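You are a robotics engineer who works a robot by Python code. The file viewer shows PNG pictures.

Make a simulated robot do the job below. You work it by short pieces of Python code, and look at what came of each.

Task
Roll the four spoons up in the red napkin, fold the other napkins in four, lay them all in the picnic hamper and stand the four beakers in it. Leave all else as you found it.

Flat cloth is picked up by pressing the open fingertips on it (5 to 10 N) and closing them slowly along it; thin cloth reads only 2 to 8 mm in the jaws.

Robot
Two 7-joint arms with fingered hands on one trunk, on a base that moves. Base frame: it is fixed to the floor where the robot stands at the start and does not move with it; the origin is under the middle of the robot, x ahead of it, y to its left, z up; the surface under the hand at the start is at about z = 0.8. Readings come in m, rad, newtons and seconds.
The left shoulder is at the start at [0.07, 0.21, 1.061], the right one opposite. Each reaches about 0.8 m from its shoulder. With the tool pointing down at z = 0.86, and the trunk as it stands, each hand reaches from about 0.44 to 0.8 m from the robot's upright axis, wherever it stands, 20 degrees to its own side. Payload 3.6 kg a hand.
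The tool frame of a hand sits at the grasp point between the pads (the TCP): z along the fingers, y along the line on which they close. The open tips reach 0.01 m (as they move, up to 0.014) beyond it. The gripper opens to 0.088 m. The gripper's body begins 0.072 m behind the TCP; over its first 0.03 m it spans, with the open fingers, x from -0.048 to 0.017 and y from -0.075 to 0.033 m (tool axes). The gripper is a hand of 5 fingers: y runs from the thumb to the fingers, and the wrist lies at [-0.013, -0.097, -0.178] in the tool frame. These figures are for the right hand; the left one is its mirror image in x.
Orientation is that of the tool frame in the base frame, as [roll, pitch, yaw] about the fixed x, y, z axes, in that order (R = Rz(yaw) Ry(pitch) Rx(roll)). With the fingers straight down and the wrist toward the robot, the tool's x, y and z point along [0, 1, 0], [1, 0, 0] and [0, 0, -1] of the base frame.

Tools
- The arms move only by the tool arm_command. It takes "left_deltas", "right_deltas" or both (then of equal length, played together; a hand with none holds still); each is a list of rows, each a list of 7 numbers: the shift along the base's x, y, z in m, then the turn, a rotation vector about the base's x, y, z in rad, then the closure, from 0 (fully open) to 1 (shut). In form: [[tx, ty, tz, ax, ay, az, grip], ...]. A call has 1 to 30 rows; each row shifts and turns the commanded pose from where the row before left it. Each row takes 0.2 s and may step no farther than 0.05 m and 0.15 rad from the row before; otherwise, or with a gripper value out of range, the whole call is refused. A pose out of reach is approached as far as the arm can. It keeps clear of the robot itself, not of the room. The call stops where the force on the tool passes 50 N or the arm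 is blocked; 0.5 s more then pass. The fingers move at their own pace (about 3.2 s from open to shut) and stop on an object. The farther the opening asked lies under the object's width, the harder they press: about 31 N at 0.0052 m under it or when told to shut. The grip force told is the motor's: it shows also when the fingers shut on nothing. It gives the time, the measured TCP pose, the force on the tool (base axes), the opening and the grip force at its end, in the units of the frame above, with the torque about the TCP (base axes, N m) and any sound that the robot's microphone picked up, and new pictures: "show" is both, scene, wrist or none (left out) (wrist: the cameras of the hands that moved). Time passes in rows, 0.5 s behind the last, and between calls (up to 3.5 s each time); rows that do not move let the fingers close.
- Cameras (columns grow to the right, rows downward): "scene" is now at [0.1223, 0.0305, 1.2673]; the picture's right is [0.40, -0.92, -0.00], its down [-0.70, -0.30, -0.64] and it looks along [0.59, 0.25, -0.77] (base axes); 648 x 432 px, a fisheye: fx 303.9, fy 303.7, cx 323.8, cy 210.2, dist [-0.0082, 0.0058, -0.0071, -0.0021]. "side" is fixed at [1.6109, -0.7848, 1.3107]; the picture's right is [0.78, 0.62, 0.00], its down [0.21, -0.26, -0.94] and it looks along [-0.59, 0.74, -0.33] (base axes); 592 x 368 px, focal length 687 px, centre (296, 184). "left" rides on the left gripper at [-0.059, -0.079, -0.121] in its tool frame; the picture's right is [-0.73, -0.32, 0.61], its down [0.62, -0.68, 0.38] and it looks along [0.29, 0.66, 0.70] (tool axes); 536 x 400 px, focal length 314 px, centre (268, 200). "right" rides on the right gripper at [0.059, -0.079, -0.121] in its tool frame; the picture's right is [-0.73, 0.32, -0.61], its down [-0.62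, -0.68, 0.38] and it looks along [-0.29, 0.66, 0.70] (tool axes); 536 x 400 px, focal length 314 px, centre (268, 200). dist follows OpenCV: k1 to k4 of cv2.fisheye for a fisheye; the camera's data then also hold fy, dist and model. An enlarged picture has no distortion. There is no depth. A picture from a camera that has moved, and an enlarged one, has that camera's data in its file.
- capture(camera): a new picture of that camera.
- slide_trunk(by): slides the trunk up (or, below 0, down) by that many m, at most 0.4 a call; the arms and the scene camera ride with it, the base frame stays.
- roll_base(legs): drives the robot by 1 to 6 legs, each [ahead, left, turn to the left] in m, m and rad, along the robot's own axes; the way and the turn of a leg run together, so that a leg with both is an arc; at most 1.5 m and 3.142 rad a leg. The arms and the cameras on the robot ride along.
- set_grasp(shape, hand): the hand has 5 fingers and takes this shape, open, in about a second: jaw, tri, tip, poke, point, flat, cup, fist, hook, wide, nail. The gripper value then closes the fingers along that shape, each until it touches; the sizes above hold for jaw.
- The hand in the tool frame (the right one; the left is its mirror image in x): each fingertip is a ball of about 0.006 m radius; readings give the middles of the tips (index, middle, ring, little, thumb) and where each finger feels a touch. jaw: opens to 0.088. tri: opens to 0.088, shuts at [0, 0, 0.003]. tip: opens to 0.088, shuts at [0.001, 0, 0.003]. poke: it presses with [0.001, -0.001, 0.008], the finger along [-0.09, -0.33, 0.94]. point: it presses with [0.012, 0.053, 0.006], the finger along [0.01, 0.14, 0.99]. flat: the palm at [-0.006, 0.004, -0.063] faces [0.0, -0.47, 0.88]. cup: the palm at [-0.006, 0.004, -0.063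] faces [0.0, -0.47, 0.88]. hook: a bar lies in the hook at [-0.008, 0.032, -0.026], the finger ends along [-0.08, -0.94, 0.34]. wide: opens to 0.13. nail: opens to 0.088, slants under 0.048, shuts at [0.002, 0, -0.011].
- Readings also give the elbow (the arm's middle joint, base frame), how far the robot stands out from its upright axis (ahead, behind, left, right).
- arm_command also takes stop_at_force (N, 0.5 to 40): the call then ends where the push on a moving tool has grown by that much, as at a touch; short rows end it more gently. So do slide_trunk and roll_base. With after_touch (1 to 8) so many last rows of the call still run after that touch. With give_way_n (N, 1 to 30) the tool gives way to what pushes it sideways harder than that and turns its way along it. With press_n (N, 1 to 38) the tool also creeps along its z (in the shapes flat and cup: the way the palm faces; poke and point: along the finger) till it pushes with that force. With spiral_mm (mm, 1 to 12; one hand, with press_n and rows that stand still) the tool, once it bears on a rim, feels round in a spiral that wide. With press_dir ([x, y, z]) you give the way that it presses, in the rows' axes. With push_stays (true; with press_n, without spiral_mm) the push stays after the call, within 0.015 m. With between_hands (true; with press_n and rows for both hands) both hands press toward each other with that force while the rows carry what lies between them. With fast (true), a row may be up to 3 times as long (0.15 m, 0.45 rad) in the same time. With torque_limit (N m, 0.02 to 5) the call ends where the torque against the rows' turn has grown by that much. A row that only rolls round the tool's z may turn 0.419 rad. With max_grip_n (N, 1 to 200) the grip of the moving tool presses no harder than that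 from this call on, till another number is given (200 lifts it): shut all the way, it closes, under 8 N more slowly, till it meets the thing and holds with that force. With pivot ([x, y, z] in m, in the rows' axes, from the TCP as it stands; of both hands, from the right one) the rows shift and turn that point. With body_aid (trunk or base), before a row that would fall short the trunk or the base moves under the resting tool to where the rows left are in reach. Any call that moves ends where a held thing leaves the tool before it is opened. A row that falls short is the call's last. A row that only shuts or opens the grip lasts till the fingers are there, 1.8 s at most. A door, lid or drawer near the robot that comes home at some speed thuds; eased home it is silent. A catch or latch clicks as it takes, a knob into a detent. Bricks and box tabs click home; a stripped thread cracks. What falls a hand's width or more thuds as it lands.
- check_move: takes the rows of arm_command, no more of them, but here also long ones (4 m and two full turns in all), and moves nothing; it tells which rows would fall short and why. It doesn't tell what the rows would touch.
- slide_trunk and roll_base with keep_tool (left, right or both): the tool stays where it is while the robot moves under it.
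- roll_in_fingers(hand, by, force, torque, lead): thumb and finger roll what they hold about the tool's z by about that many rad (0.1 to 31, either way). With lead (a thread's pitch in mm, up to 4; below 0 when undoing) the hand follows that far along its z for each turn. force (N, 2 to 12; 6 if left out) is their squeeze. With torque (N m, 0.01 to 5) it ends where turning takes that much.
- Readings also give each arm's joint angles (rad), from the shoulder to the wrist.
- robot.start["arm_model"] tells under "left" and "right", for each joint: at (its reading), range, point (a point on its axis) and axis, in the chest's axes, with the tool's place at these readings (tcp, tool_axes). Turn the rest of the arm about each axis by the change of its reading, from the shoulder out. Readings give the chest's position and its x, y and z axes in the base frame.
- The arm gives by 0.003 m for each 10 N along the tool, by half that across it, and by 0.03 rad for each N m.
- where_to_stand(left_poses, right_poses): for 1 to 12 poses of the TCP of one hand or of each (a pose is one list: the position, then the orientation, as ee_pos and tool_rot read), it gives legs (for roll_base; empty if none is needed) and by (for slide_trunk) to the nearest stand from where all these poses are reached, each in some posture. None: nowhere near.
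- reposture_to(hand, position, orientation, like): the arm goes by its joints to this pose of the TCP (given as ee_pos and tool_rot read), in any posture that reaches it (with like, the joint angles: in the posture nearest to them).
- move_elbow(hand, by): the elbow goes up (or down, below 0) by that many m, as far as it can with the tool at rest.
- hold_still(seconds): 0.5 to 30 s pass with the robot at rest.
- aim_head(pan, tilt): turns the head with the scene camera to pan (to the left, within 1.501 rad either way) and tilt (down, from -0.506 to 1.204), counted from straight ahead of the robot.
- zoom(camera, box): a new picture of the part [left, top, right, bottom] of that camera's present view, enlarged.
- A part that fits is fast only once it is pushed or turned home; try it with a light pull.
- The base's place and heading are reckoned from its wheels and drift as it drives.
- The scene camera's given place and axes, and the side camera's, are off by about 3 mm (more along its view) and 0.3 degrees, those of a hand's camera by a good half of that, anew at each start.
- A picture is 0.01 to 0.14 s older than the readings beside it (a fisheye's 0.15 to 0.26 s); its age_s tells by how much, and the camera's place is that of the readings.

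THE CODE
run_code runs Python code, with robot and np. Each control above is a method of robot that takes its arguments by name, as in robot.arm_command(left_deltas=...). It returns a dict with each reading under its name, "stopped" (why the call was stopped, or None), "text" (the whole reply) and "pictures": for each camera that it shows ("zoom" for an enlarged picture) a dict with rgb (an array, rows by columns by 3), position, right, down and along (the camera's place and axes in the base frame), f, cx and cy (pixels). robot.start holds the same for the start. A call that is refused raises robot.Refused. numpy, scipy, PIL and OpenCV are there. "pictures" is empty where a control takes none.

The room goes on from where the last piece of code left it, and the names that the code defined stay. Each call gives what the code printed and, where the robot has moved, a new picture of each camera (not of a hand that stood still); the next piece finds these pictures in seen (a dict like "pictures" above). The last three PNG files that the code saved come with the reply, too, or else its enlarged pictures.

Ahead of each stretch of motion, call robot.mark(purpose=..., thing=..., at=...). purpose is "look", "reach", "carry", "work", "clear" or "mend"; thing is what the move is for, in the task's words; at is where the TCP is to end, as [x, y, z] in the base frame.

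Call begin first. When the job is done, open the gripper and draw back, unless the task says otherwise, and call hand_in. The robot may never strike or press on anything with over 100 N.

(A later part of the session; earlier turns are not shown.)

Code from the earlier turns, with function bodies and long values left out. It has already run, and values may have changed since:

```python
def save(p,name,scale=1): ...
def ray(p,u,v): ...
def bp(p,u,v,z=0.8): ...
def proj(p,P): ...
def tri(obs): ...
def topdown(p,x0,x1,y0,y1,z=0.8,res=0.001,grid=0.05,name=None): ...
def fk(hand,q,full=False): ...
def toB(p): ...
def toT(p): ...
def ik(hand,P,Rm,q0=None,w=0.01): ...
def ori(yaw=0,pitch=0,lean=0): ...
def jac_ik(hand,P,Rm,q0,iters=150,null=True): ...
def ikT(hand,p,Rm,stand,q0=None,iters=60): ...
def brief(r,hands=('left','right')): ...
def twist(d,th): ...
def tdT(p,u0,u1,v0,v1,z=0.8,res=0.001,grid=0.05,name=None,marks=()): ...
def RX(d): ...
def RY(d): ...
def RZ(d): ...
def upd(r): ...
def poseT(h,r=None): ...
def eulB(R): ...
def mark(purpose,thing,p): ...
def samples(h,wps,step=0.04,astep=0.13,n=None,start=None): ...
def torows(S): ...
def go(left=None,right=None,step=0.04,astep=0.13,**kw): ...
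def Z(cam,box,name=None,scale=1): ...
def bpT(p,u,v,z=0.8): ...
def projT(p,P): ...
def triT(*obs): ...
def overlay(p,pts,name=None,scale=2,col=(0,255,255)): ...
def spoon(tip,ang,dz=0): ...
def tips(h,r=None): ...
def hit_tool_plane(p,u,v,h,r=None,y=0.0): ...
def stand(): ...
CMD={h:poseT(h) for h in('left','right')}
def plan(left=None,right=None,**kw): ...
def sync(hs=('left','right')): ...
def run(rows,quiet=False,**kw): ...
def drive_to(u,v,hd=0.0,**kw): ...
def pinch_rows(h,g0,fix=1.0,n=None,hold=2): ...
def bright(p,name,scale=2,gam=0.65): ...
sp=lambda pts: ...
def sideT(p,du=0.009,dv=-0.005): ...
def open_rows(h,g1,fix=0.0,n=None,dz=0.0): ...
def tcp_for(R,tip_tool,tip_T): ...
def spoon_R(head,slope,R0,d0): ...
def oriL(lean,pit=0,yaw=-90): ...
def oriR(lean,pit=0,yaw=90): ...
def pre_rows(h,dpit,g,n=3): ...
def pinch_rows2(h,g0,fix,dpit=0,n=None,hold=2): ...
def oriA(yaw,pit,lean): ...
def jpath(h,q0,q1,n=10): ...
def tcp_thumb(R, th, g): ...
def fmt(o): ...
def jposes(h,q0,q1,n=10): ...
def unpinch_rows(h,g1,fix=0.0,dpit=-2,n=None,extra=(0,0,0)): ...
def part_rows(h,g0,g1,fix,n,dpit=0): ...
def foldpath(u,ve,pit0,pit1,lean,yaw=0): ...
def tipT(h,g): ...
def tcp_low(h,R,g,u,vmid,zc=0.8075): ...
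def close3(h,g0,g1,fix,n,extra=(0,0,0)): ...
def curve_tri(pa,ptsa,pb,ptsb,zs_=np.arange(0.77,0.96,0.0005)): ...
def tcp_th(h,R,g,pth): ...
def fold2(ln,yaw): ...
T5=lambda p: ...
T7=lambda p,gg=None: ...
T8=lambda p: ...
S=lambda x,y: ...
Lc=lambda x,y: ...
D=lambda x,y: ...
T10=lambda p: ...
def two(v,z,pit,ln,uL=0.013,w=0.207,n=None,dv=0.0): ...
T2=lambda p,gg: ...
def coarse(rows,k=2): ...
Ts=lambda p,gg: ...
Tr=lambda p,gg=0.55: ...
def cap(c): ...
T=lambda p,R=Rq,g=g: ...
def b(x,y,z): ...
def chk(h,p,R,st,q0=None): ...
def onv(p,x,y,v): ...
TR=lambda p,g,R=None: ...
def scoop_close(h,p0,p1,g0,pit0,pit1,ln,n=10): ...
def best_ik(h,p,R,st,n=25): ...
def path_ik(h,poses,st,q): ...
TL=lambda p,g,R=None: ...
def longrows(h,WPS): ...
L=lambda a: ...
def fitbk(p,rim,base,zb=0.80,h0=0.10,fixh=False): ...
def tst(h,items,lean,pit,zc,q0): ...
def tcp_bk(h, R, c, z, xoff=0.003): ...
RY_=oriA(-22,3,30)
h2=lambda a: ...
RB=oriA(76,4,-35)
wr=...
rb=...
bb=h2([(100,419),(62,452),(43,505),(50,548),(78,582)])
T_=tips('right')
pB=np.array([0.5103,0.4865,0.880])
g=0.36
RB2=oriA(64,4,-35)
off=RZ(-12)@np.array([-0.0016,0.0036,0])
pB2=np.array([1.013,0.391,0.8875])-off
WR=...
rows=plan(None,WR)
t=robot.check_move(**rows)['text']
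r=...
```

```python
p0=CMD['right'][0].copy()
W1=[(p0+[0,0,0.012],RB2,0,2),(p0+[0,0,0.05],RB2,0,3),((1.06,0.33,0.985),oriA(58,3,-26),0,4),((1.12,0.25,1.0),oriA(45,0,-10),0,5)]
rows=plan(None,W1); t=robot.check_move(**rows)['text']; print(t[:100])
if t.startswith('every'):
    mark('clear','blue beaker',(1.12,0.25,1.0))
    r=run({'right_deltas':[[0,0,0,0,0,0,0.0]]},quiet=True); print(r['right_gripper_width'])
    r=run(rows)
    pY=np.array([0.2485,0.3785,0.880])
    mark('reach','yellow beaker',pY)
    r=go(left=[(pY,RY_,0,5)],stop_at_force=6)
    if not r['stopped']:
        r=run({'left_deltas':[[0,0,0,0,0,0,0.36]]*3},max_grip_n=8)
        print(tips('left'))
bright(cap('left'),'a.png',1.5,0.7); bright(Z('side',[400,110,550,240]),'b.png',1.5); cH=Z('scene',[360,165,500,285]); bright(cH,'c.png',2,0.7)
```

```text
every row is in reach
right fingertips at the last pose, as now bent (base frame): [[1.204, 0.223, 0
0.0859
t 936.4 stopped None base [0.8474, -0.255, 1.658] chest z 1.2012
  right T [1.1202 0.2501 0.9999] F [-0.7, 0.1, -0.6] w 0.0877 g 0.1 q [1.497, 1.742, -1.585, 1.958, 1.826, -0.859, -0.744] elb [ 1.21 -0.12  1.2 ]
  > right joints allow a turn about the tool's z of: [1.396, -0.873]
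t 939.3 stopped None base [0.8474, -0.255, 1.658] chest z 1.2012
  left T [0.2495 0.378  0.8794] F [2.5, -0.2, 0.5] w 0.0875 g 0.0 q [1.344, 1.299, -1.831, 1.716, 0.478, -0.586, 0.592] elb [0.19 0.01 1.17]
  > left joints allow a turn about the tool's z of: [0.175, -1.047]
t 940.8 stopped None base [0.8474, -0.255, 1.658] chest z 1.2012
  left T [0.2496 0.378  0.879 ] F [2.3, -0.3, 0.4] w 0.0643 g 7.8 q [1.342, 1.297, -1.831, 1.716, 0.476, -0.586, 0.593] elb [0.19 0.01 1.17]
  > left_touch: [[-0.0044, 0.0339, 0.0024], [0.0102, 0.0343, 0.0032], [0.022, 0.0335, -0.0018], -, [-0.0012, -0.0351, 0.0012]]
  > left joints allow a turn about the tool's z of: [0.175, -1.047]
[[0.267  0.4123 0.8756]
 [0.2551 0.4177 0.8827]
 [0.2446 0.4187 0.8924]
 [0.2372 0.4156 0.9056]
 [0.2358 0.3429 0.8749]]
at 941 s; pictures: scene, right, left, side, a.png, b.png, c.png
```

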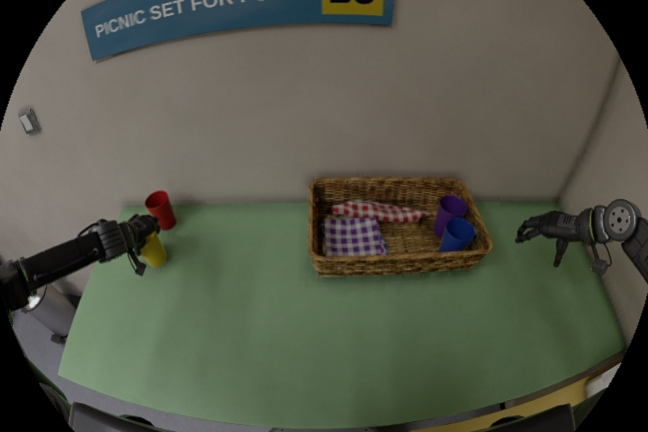

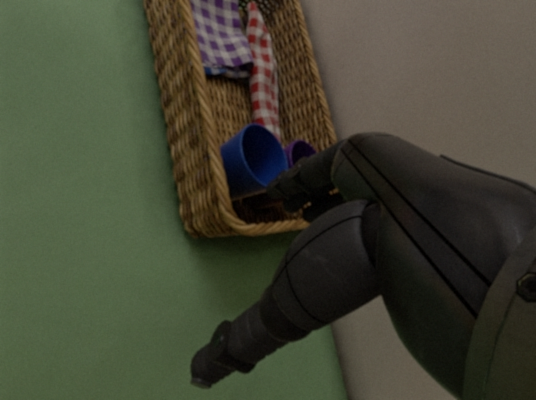

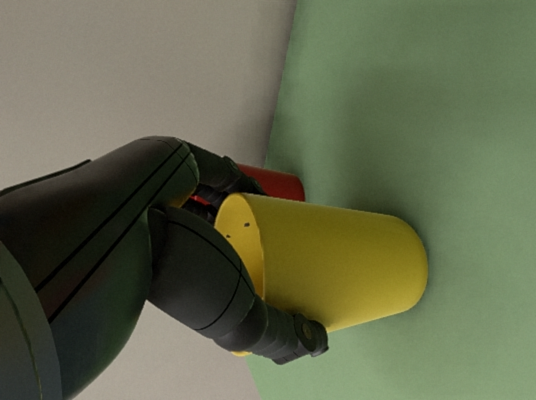

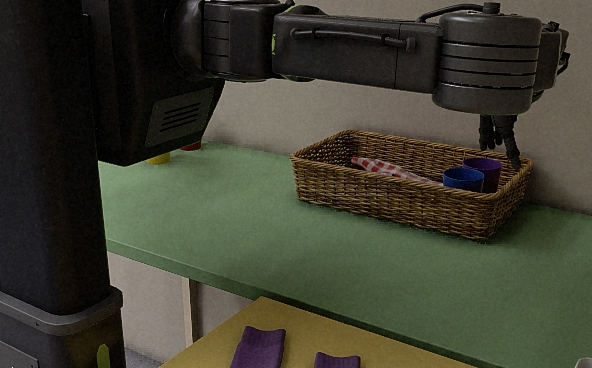

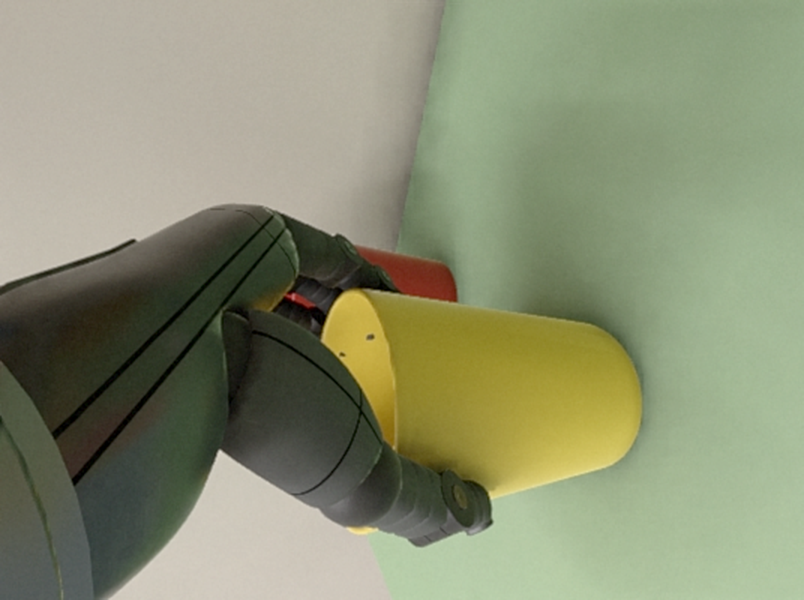

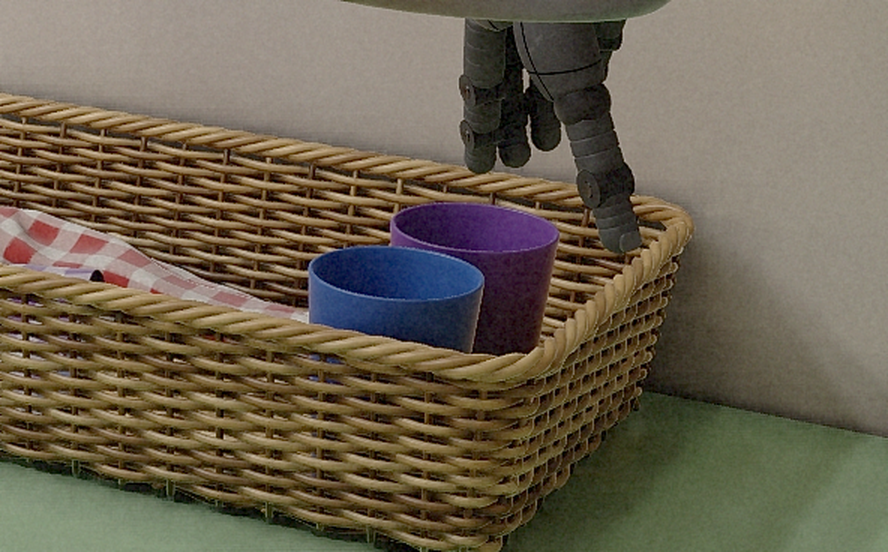

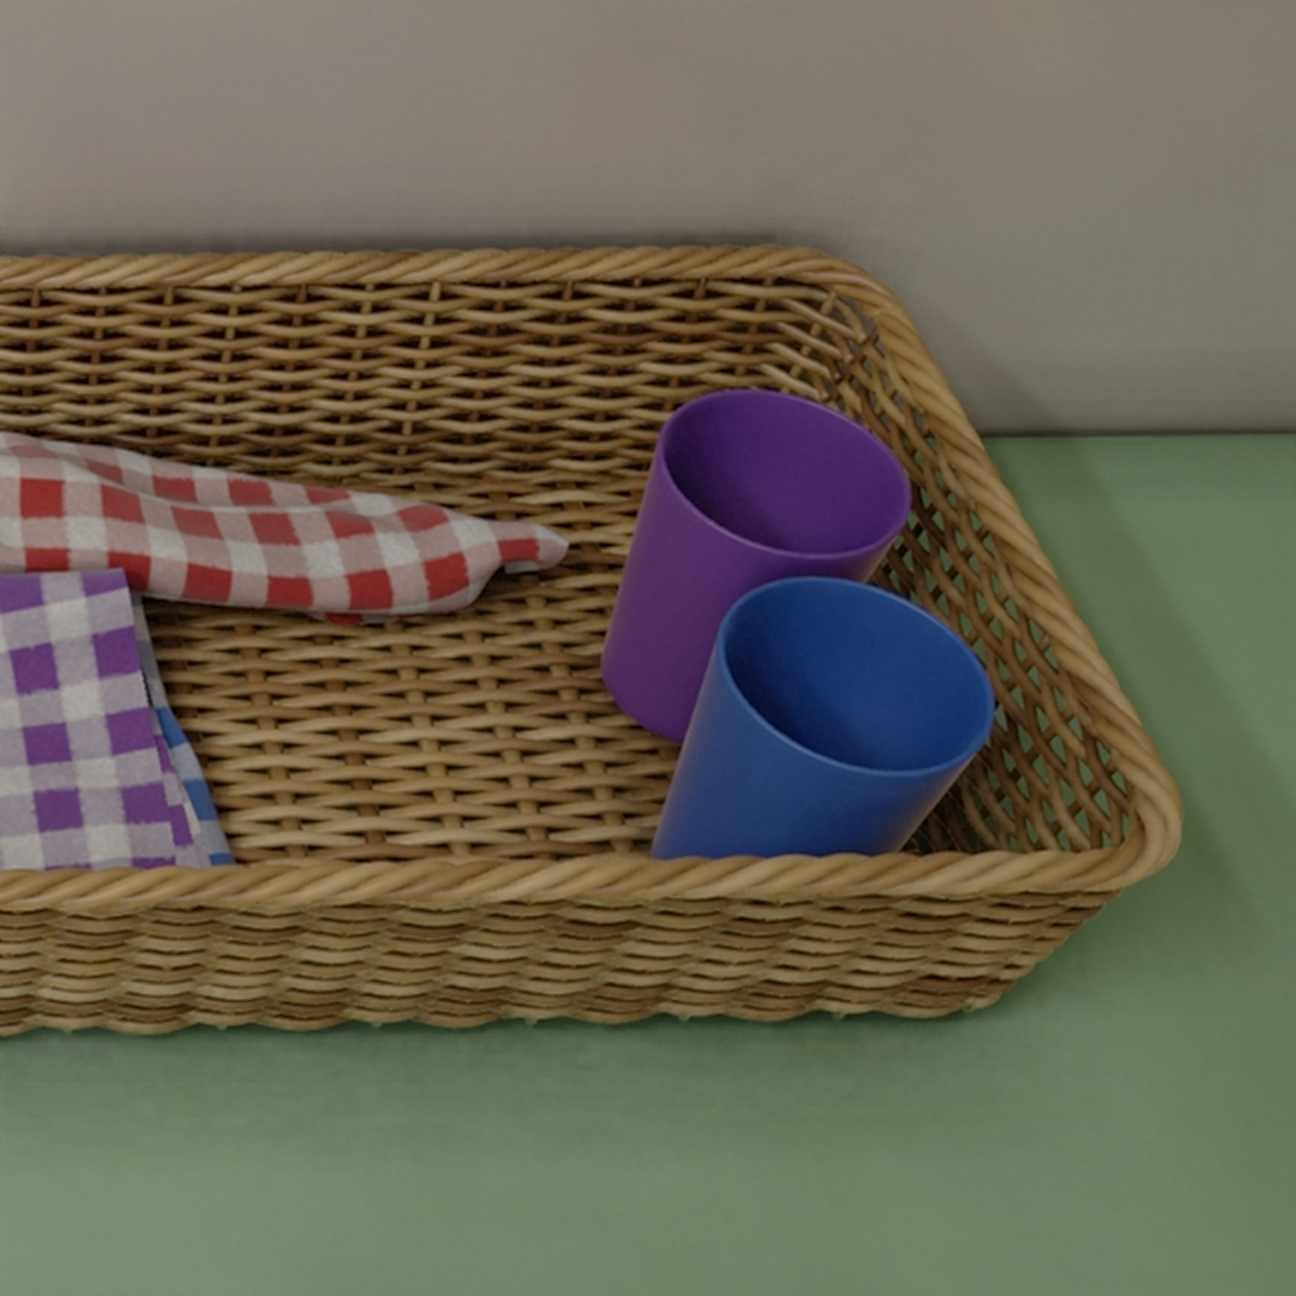

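```python
print('roll near edge',[bpT(cH,x/2,y/2,0.818)[:2] for x,y in ((145,596),(210,603),(280,609),(345,622),(420,614))])
print('stack right edge',bpT(cH,125/2,570/2,0.857),[bpT(cH,x/2,y/2,0.82)[:2] for x,y in ((142,595),(170,705),(200,765),(235,860))])
rp=h2([(750,390),(690,402),(659,445),(680,500),(740,543),(820,557),(890,538),(910,492),(875,435),(815,400)])
print('purple',fitbk(cH,rp,h2([(601,665),(615,705),(660,735)]),zb=0.8075,h0=0.099,fixh=True))
rb=h2([(815,577),(750,592),(717,645),(740,705),(800,752),(890,776),(965,757),(994,705),(960,640),(890,592)])
print('blue',fitbk(cH,rb,[],zb=0.8075,h0=0.099,fixh=True))
g=0.36; RY2=oriA(-78,3,30)
off=RZ(-56)@np.array([-0.0026,0.002,0]); pY2=np.array([0.886,0.460,0.8865])-off
WL=[(pY+[0.005,-0.002,0.035],RY_,g,3),((0.33,0.375,0.97),oriA(-29,3,30),g,4),((0.58,0.385,1.012),oriA(-52,3,30),g,8),((0.76,0.42,1.012),oriA(-68,3,30),g,6),((0.87,0.451,0.975),oriA(-76,3,30),g,4),(pY2+[0,0,0.018],RY2,g,5)]
rows=plan(WL,None); t=robot.check_move(**rows)['text']; print(len(rows['left_deltas']),t[:400],pY2)
print(robot.check_move(left_deltas=longrows('left',[(w[0],w[1],g) for w in WL]+[(pY2+[0,0,-0.005],RY2,g)]))['text'][:300])
```

```text
roll near edge [array([0.8388, 0.5011]), array([0.8606, 0.4978]), array([0.8841, 0.495 ]), array([0.9051, 0.4891]), array([0.9313, 0.4927])]
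stack right edge [0.8242 0.4772 0.857 ] [array([0.8374, 0.4997]), array([0.8404, 0.4512]), array([0.8466, 0.4265]), array([0.8521, 0.3895])]
purple (array([1.0196, 0.4726, 0.099 , 0.037 , 0.0289]), np.float64(0.0008359516252694627))
blue (array([1.0136, 0.3916, 0.099 , 0.037 , 0.0275]), np.float64(0.000515960517804441))
30 every row is in reach
left fingertips at the last pose, as now bent (base frame): [[1.025, 0.394, 0.9], [1.021, 0.407, 0.908], [1.016, 0.415, 0.917], [1.009, 0.419, 0.93], [0.951, 0.374, 0.898]] [0.8858 0.4567 0.8865]
every row is in reach
left fingertips at the last pose, as now bent (base frame): [[1.024, 0.394, 0.877], [1.021, 0.407, 0.885], [1.016, 0.415, 0.894], [1.009, 0.419, 0.907], [0.951, 0.375, 0.875]]
at 941 s; pictures: scene, side
```

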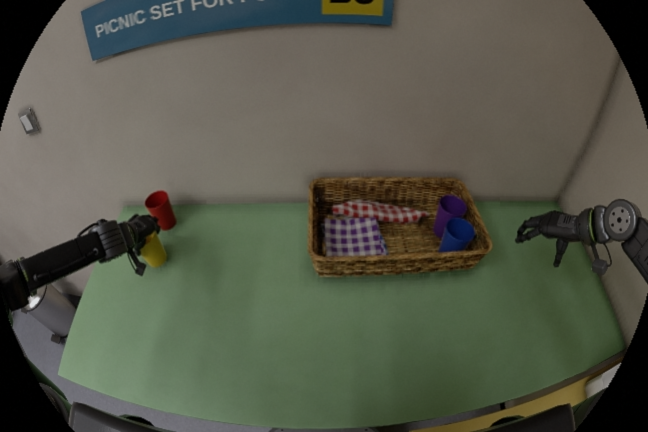

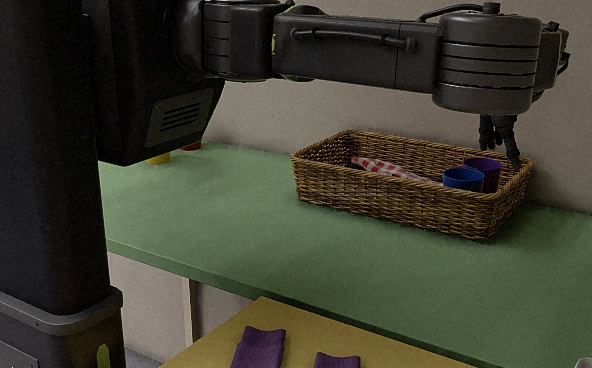

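```python
pY2=np.array([0.883,0.461,0.8865])-off
WL[-2]=((0.868,0.452,0.975),oriA(-76,3,30),g,4); WL[-1]=(pY2+[0,0,0.018],RY2,g,5)
rows=plan(WL,None); t=robot.check_move(**rows)['text']; print(t[:30])
if t.startswith('every'):
    mark('carry','yellow beaker',pY2)
    r=run(rows)
    if not r['stopped']:
        r=go(left=[(pY2+[0,0,-0.005],RY2,g,8)],stop_at_force=3)
bright(cap('left'),'a.png',1.5,0.7); bright(Z('side',[360,110,530,240]),'b.png',1.5); bright(Z('scene',[340,165,480,285]),'c.png',1.5,0.7)
```

```text
every row is in reach
left fin
t 948.3 stopped None base [0.8474, -0.255, 1.658] chest z 1.2022
  left T [0.8839 0.4582 0.9037] F [1.7, 1.5, 3.1] w 0.0645 g 7.8 q [1.29, -0.182, -1.616, 0.819, 1.035, -0.569, -0.297] elb [0.57 0.18 1.12]
  > left_touch: [[-0.0048, 0.0336, 0.0027], [0.0103, 0.0339, 0.0021], [0.0222, 0.0337, -0.0008], -, [0.0001, -0.0346, 0.0]]
  > left joints allow a turn about the tool's z of: [0.0, 0.0]
t 950.5 stopped stopped in row 8 (left hand): the force on the tool changed by as much as was asked; the commanded pose now lies on the row's line, as far along as the tool got base [0.8474, -0.255, 1.658] chest z 1.2021
  left T [0.8842 0.4583 0.8863] F [1.5, 1.2, 3.1] w 0.0648 g 7.7 q [1.255, -0.204, -1.616, 0.764, 1.035, -0.539, -0.328] elb [0.57 0.18 1.11]
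  > left_touch: [[-0.0055, 0.0329, 0.0012], [0.0094, 0.0337, 0.0024], [0.022, 0.0334, -0.0012], -, [-0.0001, -0.0344, 0.0002]]
  > left joints allow a turn about the tool's z of: [0.0, 0.0]
  > stopped in row 8 (left hand): the force on the tool changed by as much as was asked; the commanded pose now lies on the row's line, as far along as the tool got
at 951 s; pictures: scene, left, side, a.png, b.png, c.png
```

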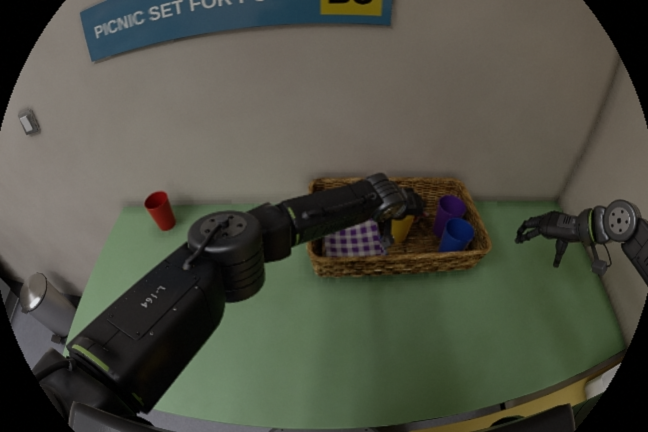

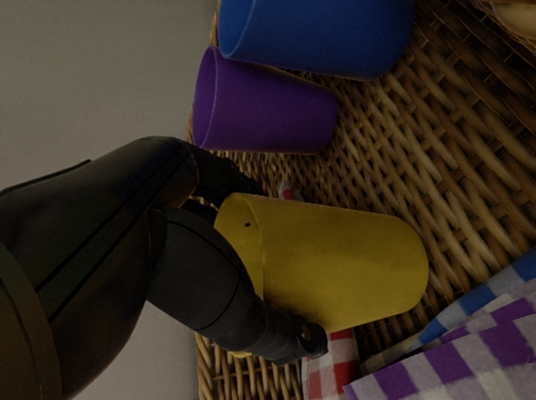

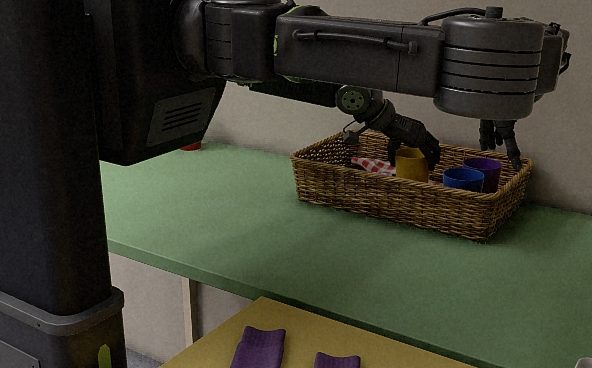

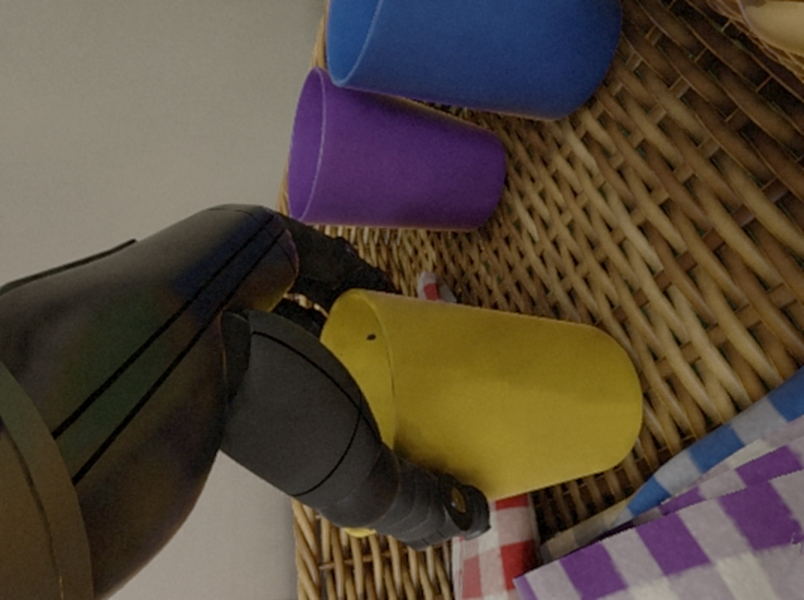

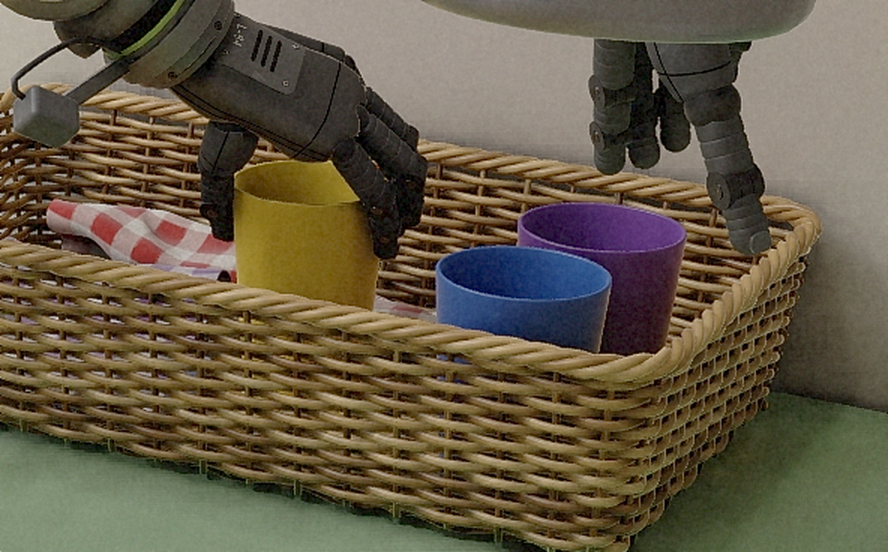

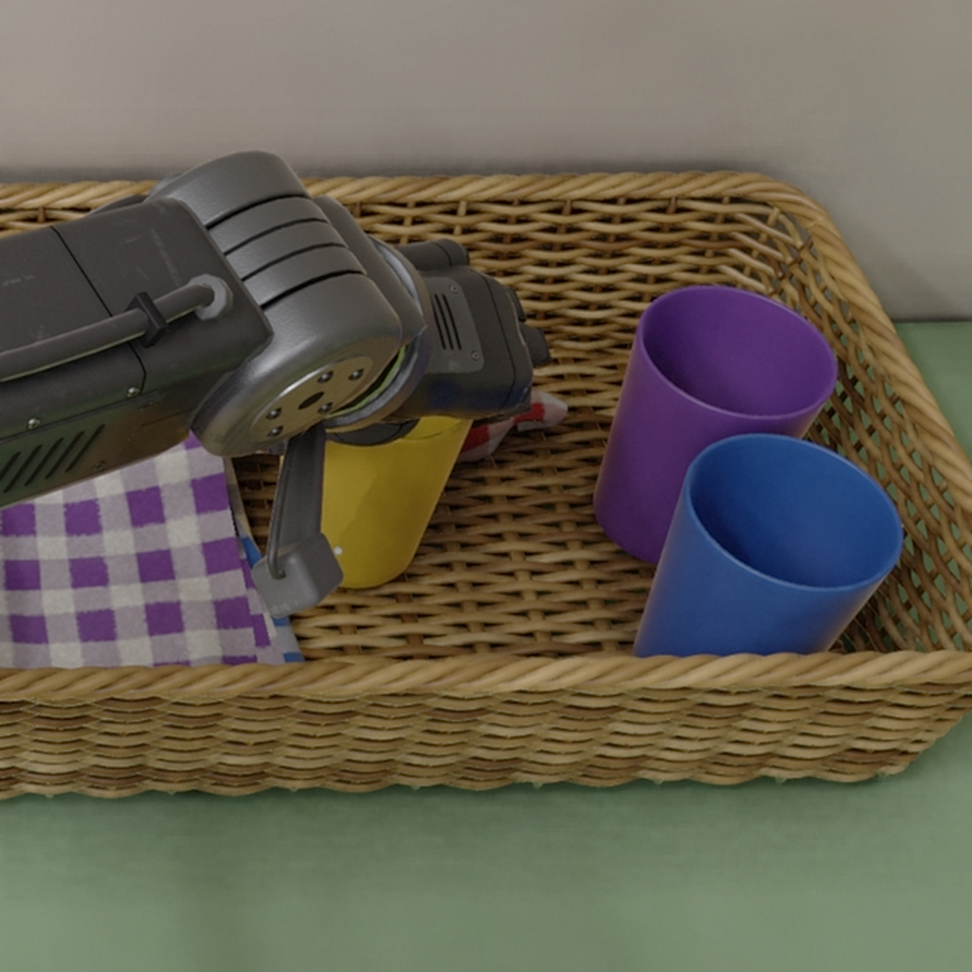

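```python
RR=oriA(-26,3,30); pR=np.array([0.2345,0.5045,0.880])
p0=CMD['left'][0].copy()
W1=[(p0+[0,0,0.012],RY2,0,2),(p0+[0,0,0.05],RY2,0,3)]
W2=[((0.82,0.445,0.972),oriA(-73,3,30),0,3),((0.56,0.45,0.985),oriA(-52,3,30),0,8),((0.32,0.485,0.97),oriA(-32,3,30),0,8),(pR+[0,0,0.052],RR,0,5)]
rows=plan(W1+W2,None); t=robot.check_move(**rows)['text']; print(len(rows['left_deltas']),t[:100])
if t.startswith('every'):
    mark('clear','yellow beaker',p0+[0,0,0.05])
    r=run({'left_deltas':[[0,0,0,0,0,0,0.0]]},quiet=True); print(r['left_gripper_width'])
    r=go(left=W1)
    mark('reach','red beaker',pR)
    r=go(left=W2)
    wl=cap('left'); bright(wl,'a.png',2,0.7); cH=Z('scene',[360,165,500,285]); bright(cH,'c.png',2,0.7)
```

```text
29 every row is in reach
left fingertips at the last pose, as now bent (base frame): [[0.348, 0.406, 0.
0.0877
t 953.8 stopped None base [0.8474, -0.255, 1.658] chest z 1.2022
  left T [0.884  0.4572 0.9365] F [1.6, 1.6, 3.0] w 0.0877 g 0.1 q [1.337, -0.15, -1.573, 0.897, 1.042, -0.641, -0.293] elb [0.56 0.19 1.13]
  > left joints allow a turn about the tool's z of: [0.349, -1.222]
t 959.8 stopped None base [0.8474, -0.255, 1.658] chest z 1.2017
  left T [0.2338 0.5042 0.9315] F [2.1, -0.5, 0.7] w 0.0877 g 0.1 q [1.316, 0.983, -1.539, 1.133, 1.136, -0.548, -0.222] elb [0.24 0.09 1.15]
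  > left joints allow a turn about the tool's z of: [0.0, 0.0]
at 960 s; pictures: scene, left, side, a.png, c.png
```

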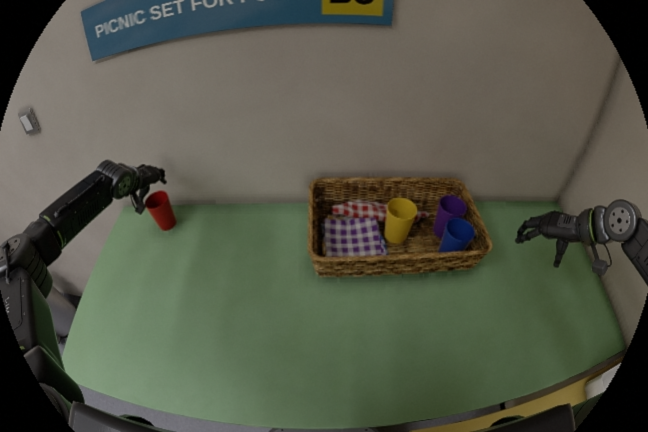

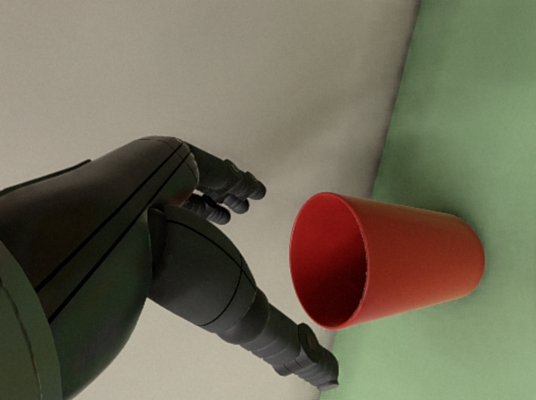

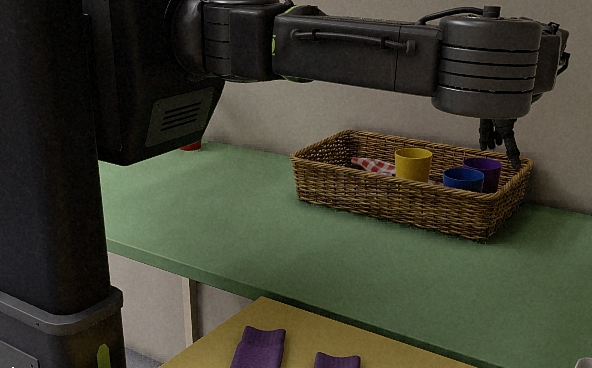

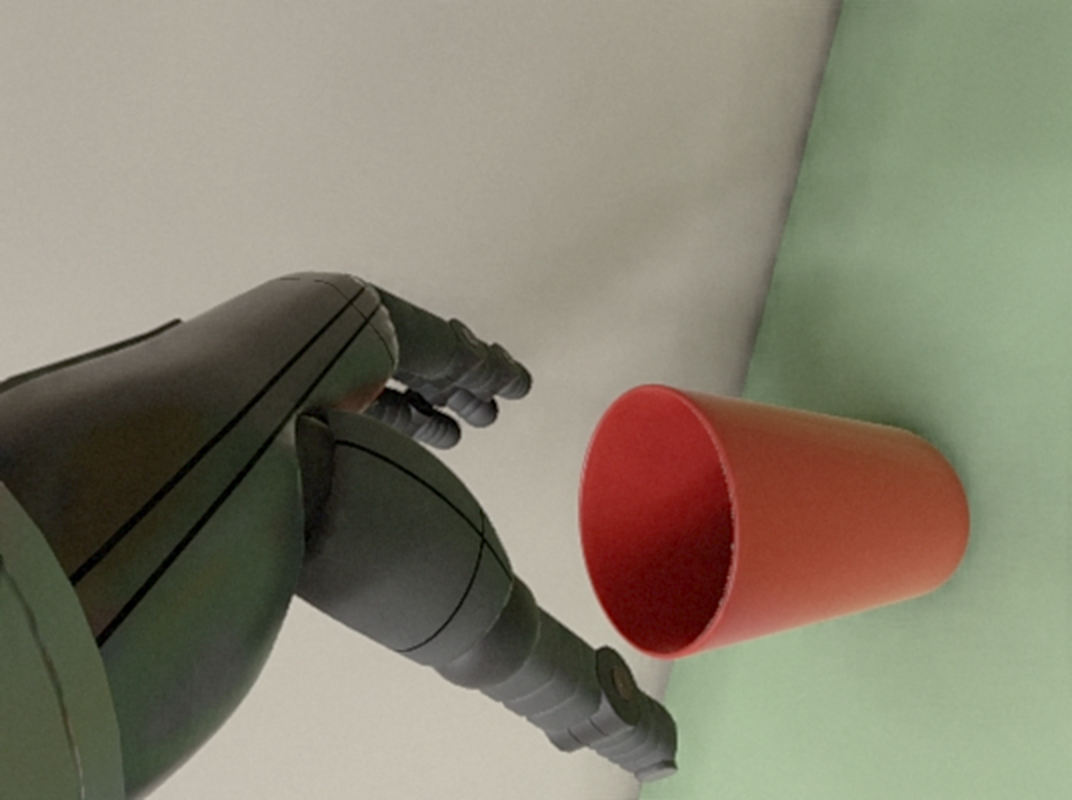

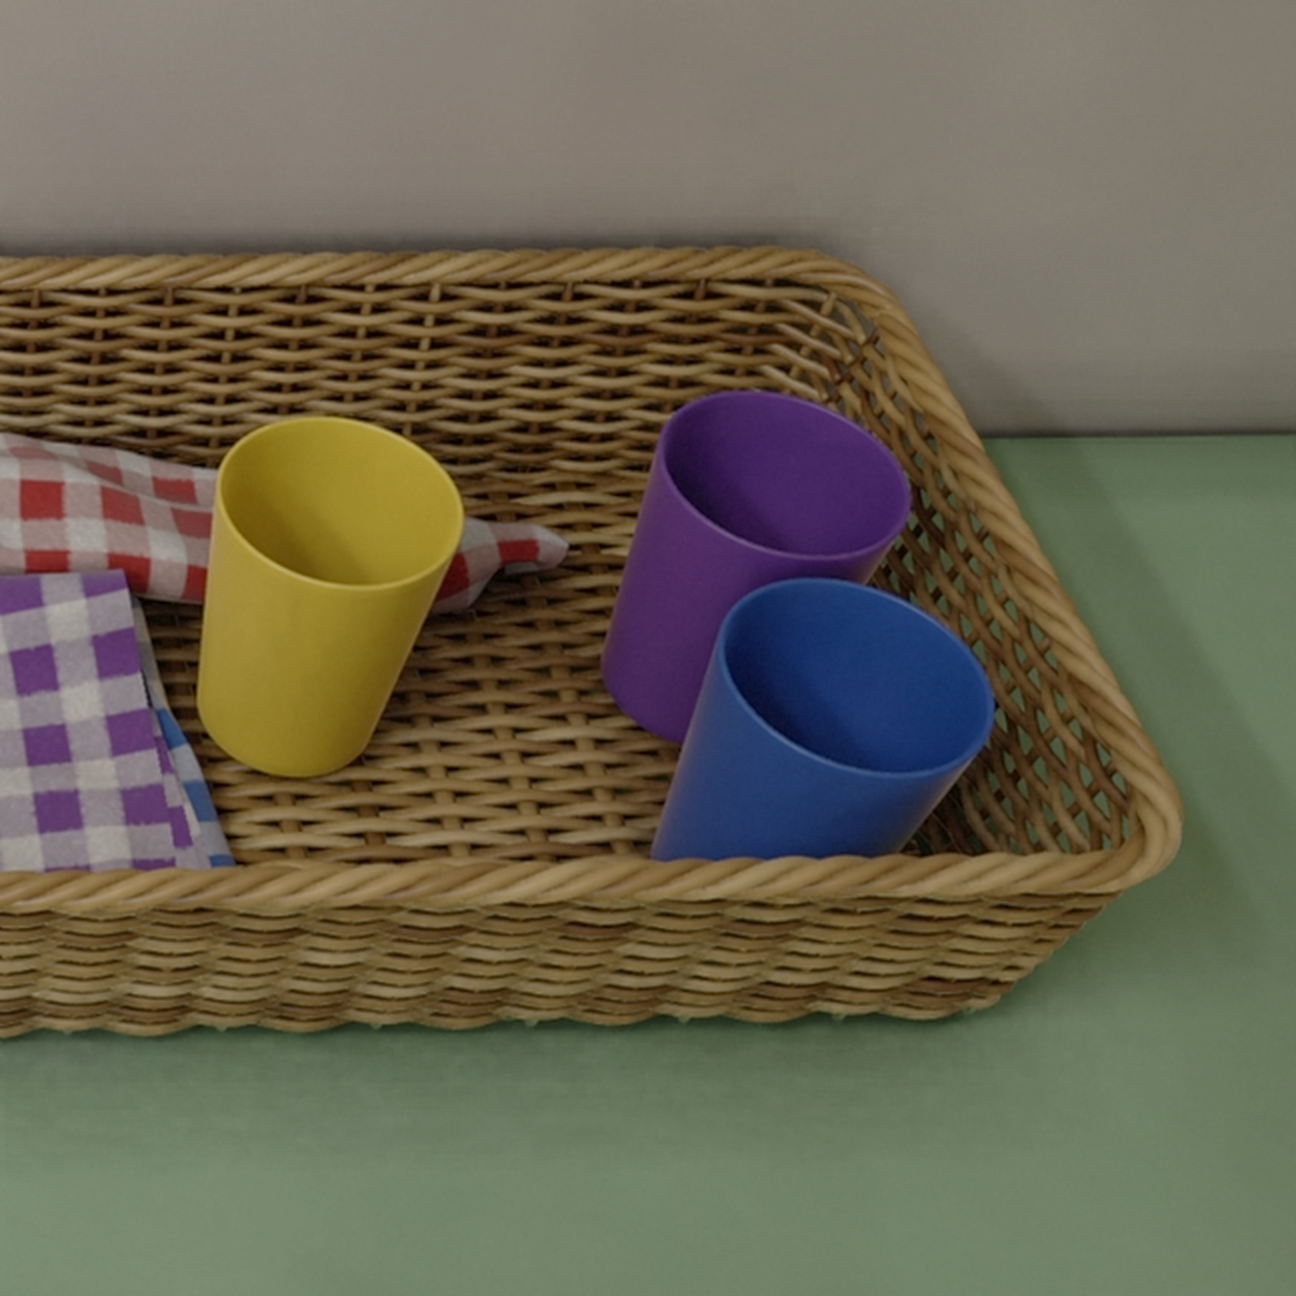

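```python
rr=h2([(655,384),(610,405),(585,460),(580,525),(595,595),(630,645),(667,659),(705,640),(732,580),(739,510),(725,440),(692,398)])
br=h2([(925,440),(957,472),(970,520),(960,562),(935,587)])
print('red wrist',fitbk(wl,rr,br,h0=0.099,fixh=True))
ry=h2([(320,417),(255,430),(216,480),(235,540),(300,579),(370,590),(435,568),(464,515),(440,460),(385,427)])
print('yellow',fitbk(cH,ry,h2([(198,705),(220,750),(270,773),(320,775),(360,755)]),zb=0.8075,h0=0.099,fixh=True))
print('near rim',[bpT(cH,x/2,y/2,0.897)[:2] for x,y in ((250,884),(400,880),(600,877))],'inner top',[bpT(cH,x/2,y/2,0.902)[:2] for x,y in ((250,866),(400,863),(600,858))])
print(tips('left'))
```

```text
red wrist (array([0.2304, 0.5128, 0.099 , 0.0372, 0.029 ]), np.float64(0.0012577510814174853))
yellow (array([0.8814, 0.4611, 0.099 , 0.0372, 0.0293]), np.float64(0.001054593670576101))
near rim [array([0.8343, 0.3271]), array([0.8746, 0.3283]), array([0.9283, 0.3292])] inner top [array([0.8339, 0.3293]), array([0.874 , 0.3302]), array([0.9276, 0.3318])]
[[0.2589 0.5466 0.9293]
 [0.2474 0.5529 0.9357]
 [0.2379 0.5576 0.9459]
 [0.2334 0.5556 0.9659]
 [0.2119 0.4602 0.9281]]
at 960 s; pictures: none, as the robot has not moved
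```

```python
pR=np.array([0.2348,0.5075,0.880])
mark('reach','red beaker',pR)
r=go(left=[(pR,RR,0,5)],stop_at_force=6)
if not r['stopped']:
    r=run({'left_deltas':[[0,0,0,0,0,0,0.36]]*3},max_grip_n=8)
    print(tips('left'))
bright(cap('left'),'a.png',1.5,0.7)
```

```text
t 962.6 stopped None base [0.8474, -0.255, 1.658] chest z 1.2031
  left T [0.2345 0.5068 0.8796] F [2.0, -0.4, 0.5] w 0.0877 g 0.1 q [1.239, 0.908, -1.581, 1.007, 1.141, -0.422, -0.216] elb [0.26 0.1  1.13]
  > left joints allow a turn about the tool's z of: [0.0, 0.0]
t 964.1 stopped None base [0.8474, -0.255, 1.658] chest z 1.2031
  left T [0.2343 0.507  0.8793] F [2.1, -0.4, 0.8] w 0.0651 g 7.4 q [1.239, 0.906, -1.581, 1.005, 1.143, -0.422, -0.218] elb [0.26 0.1  1.13]
  > left_touch: [[-0.0049, 0.0332, 0.0023], [0.0098, 0.0353, 0.0025], [0.0213, 0.0331, -0.0006], -, [0.0001, -0.0331, 0.0021]]
  > left joints allow a turn about the tool's z of: [0.0, 0.0]
[[0.2533 0.5408 0.8754]
 [0.2426 0.5456 0.8831]
 [0.2322 0.5485 0.8927]
 [0.2259 0.5492 0.9081]
 [0.2164 0.4729 0.8753]]
at 964 s; pictures: scene, left, side, a.png
```

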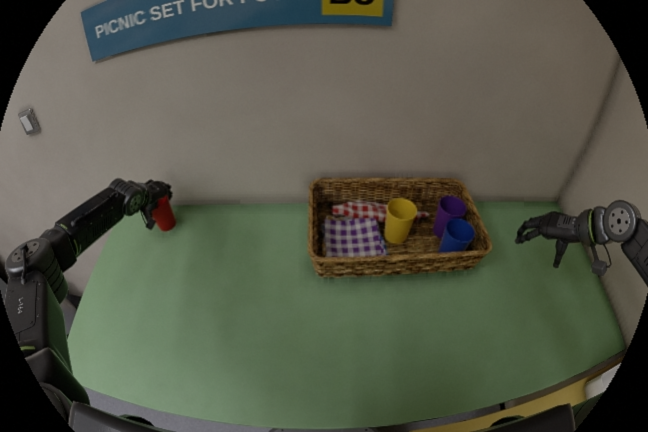

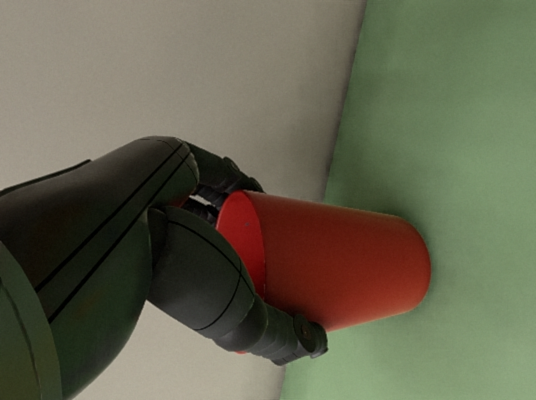

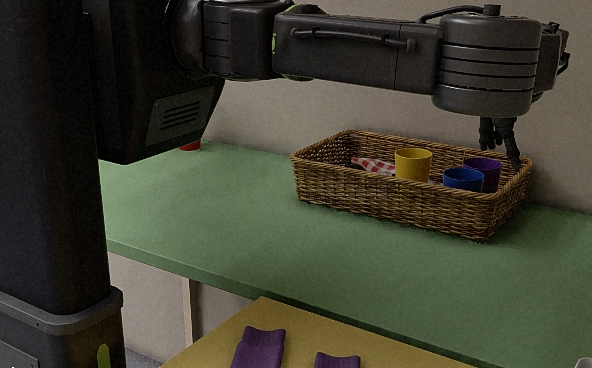

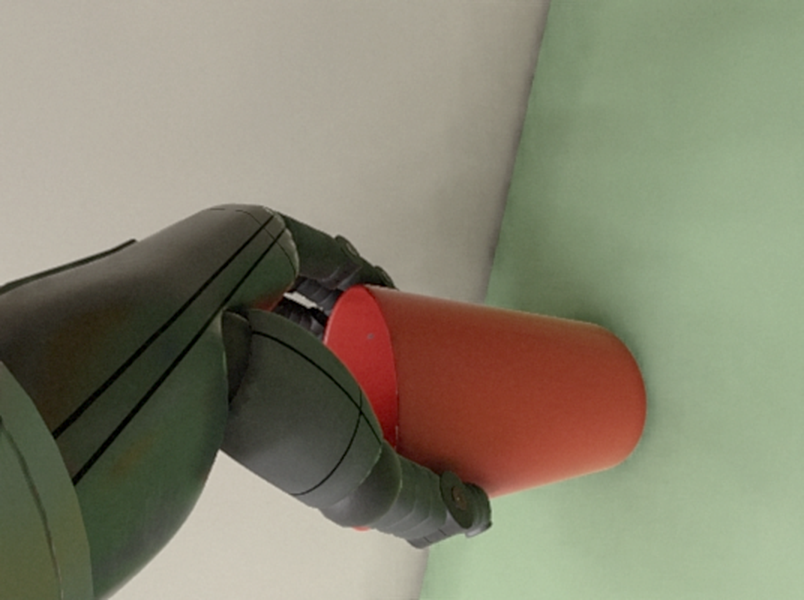

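```python
g=0.36; RR2=oriA(-70,3,30); pR2=np.array([0.911,0.3835,0.8866])
WL=[(pR+[0.004,-0.005,0.035],RR,g,3),((0.32,0.48,0.97),oriA(-31,3,30),g,4),((0.58,0.415,1.012),oriA(-50,3,30),g,8),((0.79,0.385,1.012),oriA(-64,3,30),g,6),((0.90,0.382,0.985),oriA(-69,3,30),g,4),(pR2+[0,0,0.03],RR2,g,5)]
rows=plan(WL,None); t=robot.check_move(**rows)['text']; print(t[:30])
t2=robot.check_move(left_deltas=longrows('left',[(w[0],w[1],g) for w in WL]+[(pR2+[0,0,-0.005],RR2,g)]))['text']; print(t2[:30])
if t.startswith('every') and t2.startswith('every'):
    mark('carry','red beaker',pR2)
    r=run(rows)
    if not r['stopped']:
        r=go(left=[(pR2+[0,0,-0.005],RR2,g,11)],stop_at_force=3)
bright(cap('left'),'a.png',1.5,0.7); bright(Z('side',[360,110,530,240]),'b.png',1.5); bright(Z('scene',[360,165,500,285]),'c.png',1.5,0.7)
```

```text
every row is in reach
left fin
every row is in reach
left fin
t 971.5 stopped None base [0.8474, -0.255, 1.658] chest z 1.203
  left T [0.9099 0.3829 0.916 ] F [1.6, 1.5, 3.2] w 0.0651 g 8.0 q [1.281, -0.162, -1.635, 1.176, 0.618, -0.866, 0.278] elb [0.56 0.19 1.12]
  > left_touch: [[-0.0051, 0.0349, 0.0021], [0.0097, 0.0347, 0.0028], [0.021, 0.0334, -0.001], -, [0.0, -0.0339, 0.002]]
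  > left joints allow a turn about the tool's z of: [0.873, -0.873]
t 974.4 stopped stopped in row 11 (left hand): the force on the tool changed by as much as was asked; the commanded pose now lies on the row's line, as far along as the tool got base [0.8474, -0.255, 1.658] chest z 1.2016
  left T [0.9104 0.3828 0.8862] F [2.2, 1.2, 3.5] w 0.0632 g 7.9 q [1.189, -0.178, -1.6, 1.119, 0.541, -0.84, 0.237] elb [0.56 0.17 1.09]
  > left_touch: [[-0.004, 0.0341, 0.0001], [0.01, 0.0352, 0.0028], [0.0216, 0.0334, -0.0012], -, [0.0001, -0.0343, 0.0022]]
  > left joints allow a turn about the tool's z of: [0.698, -0.873]
  > stopped in row 11 (left hand): the force on the tool changed by as much as was asked; the commanded pose now lies on the row's line, as far along as the tool got
at 974 s; pictures: scene, left, side, a.png, b.png, c.png
```

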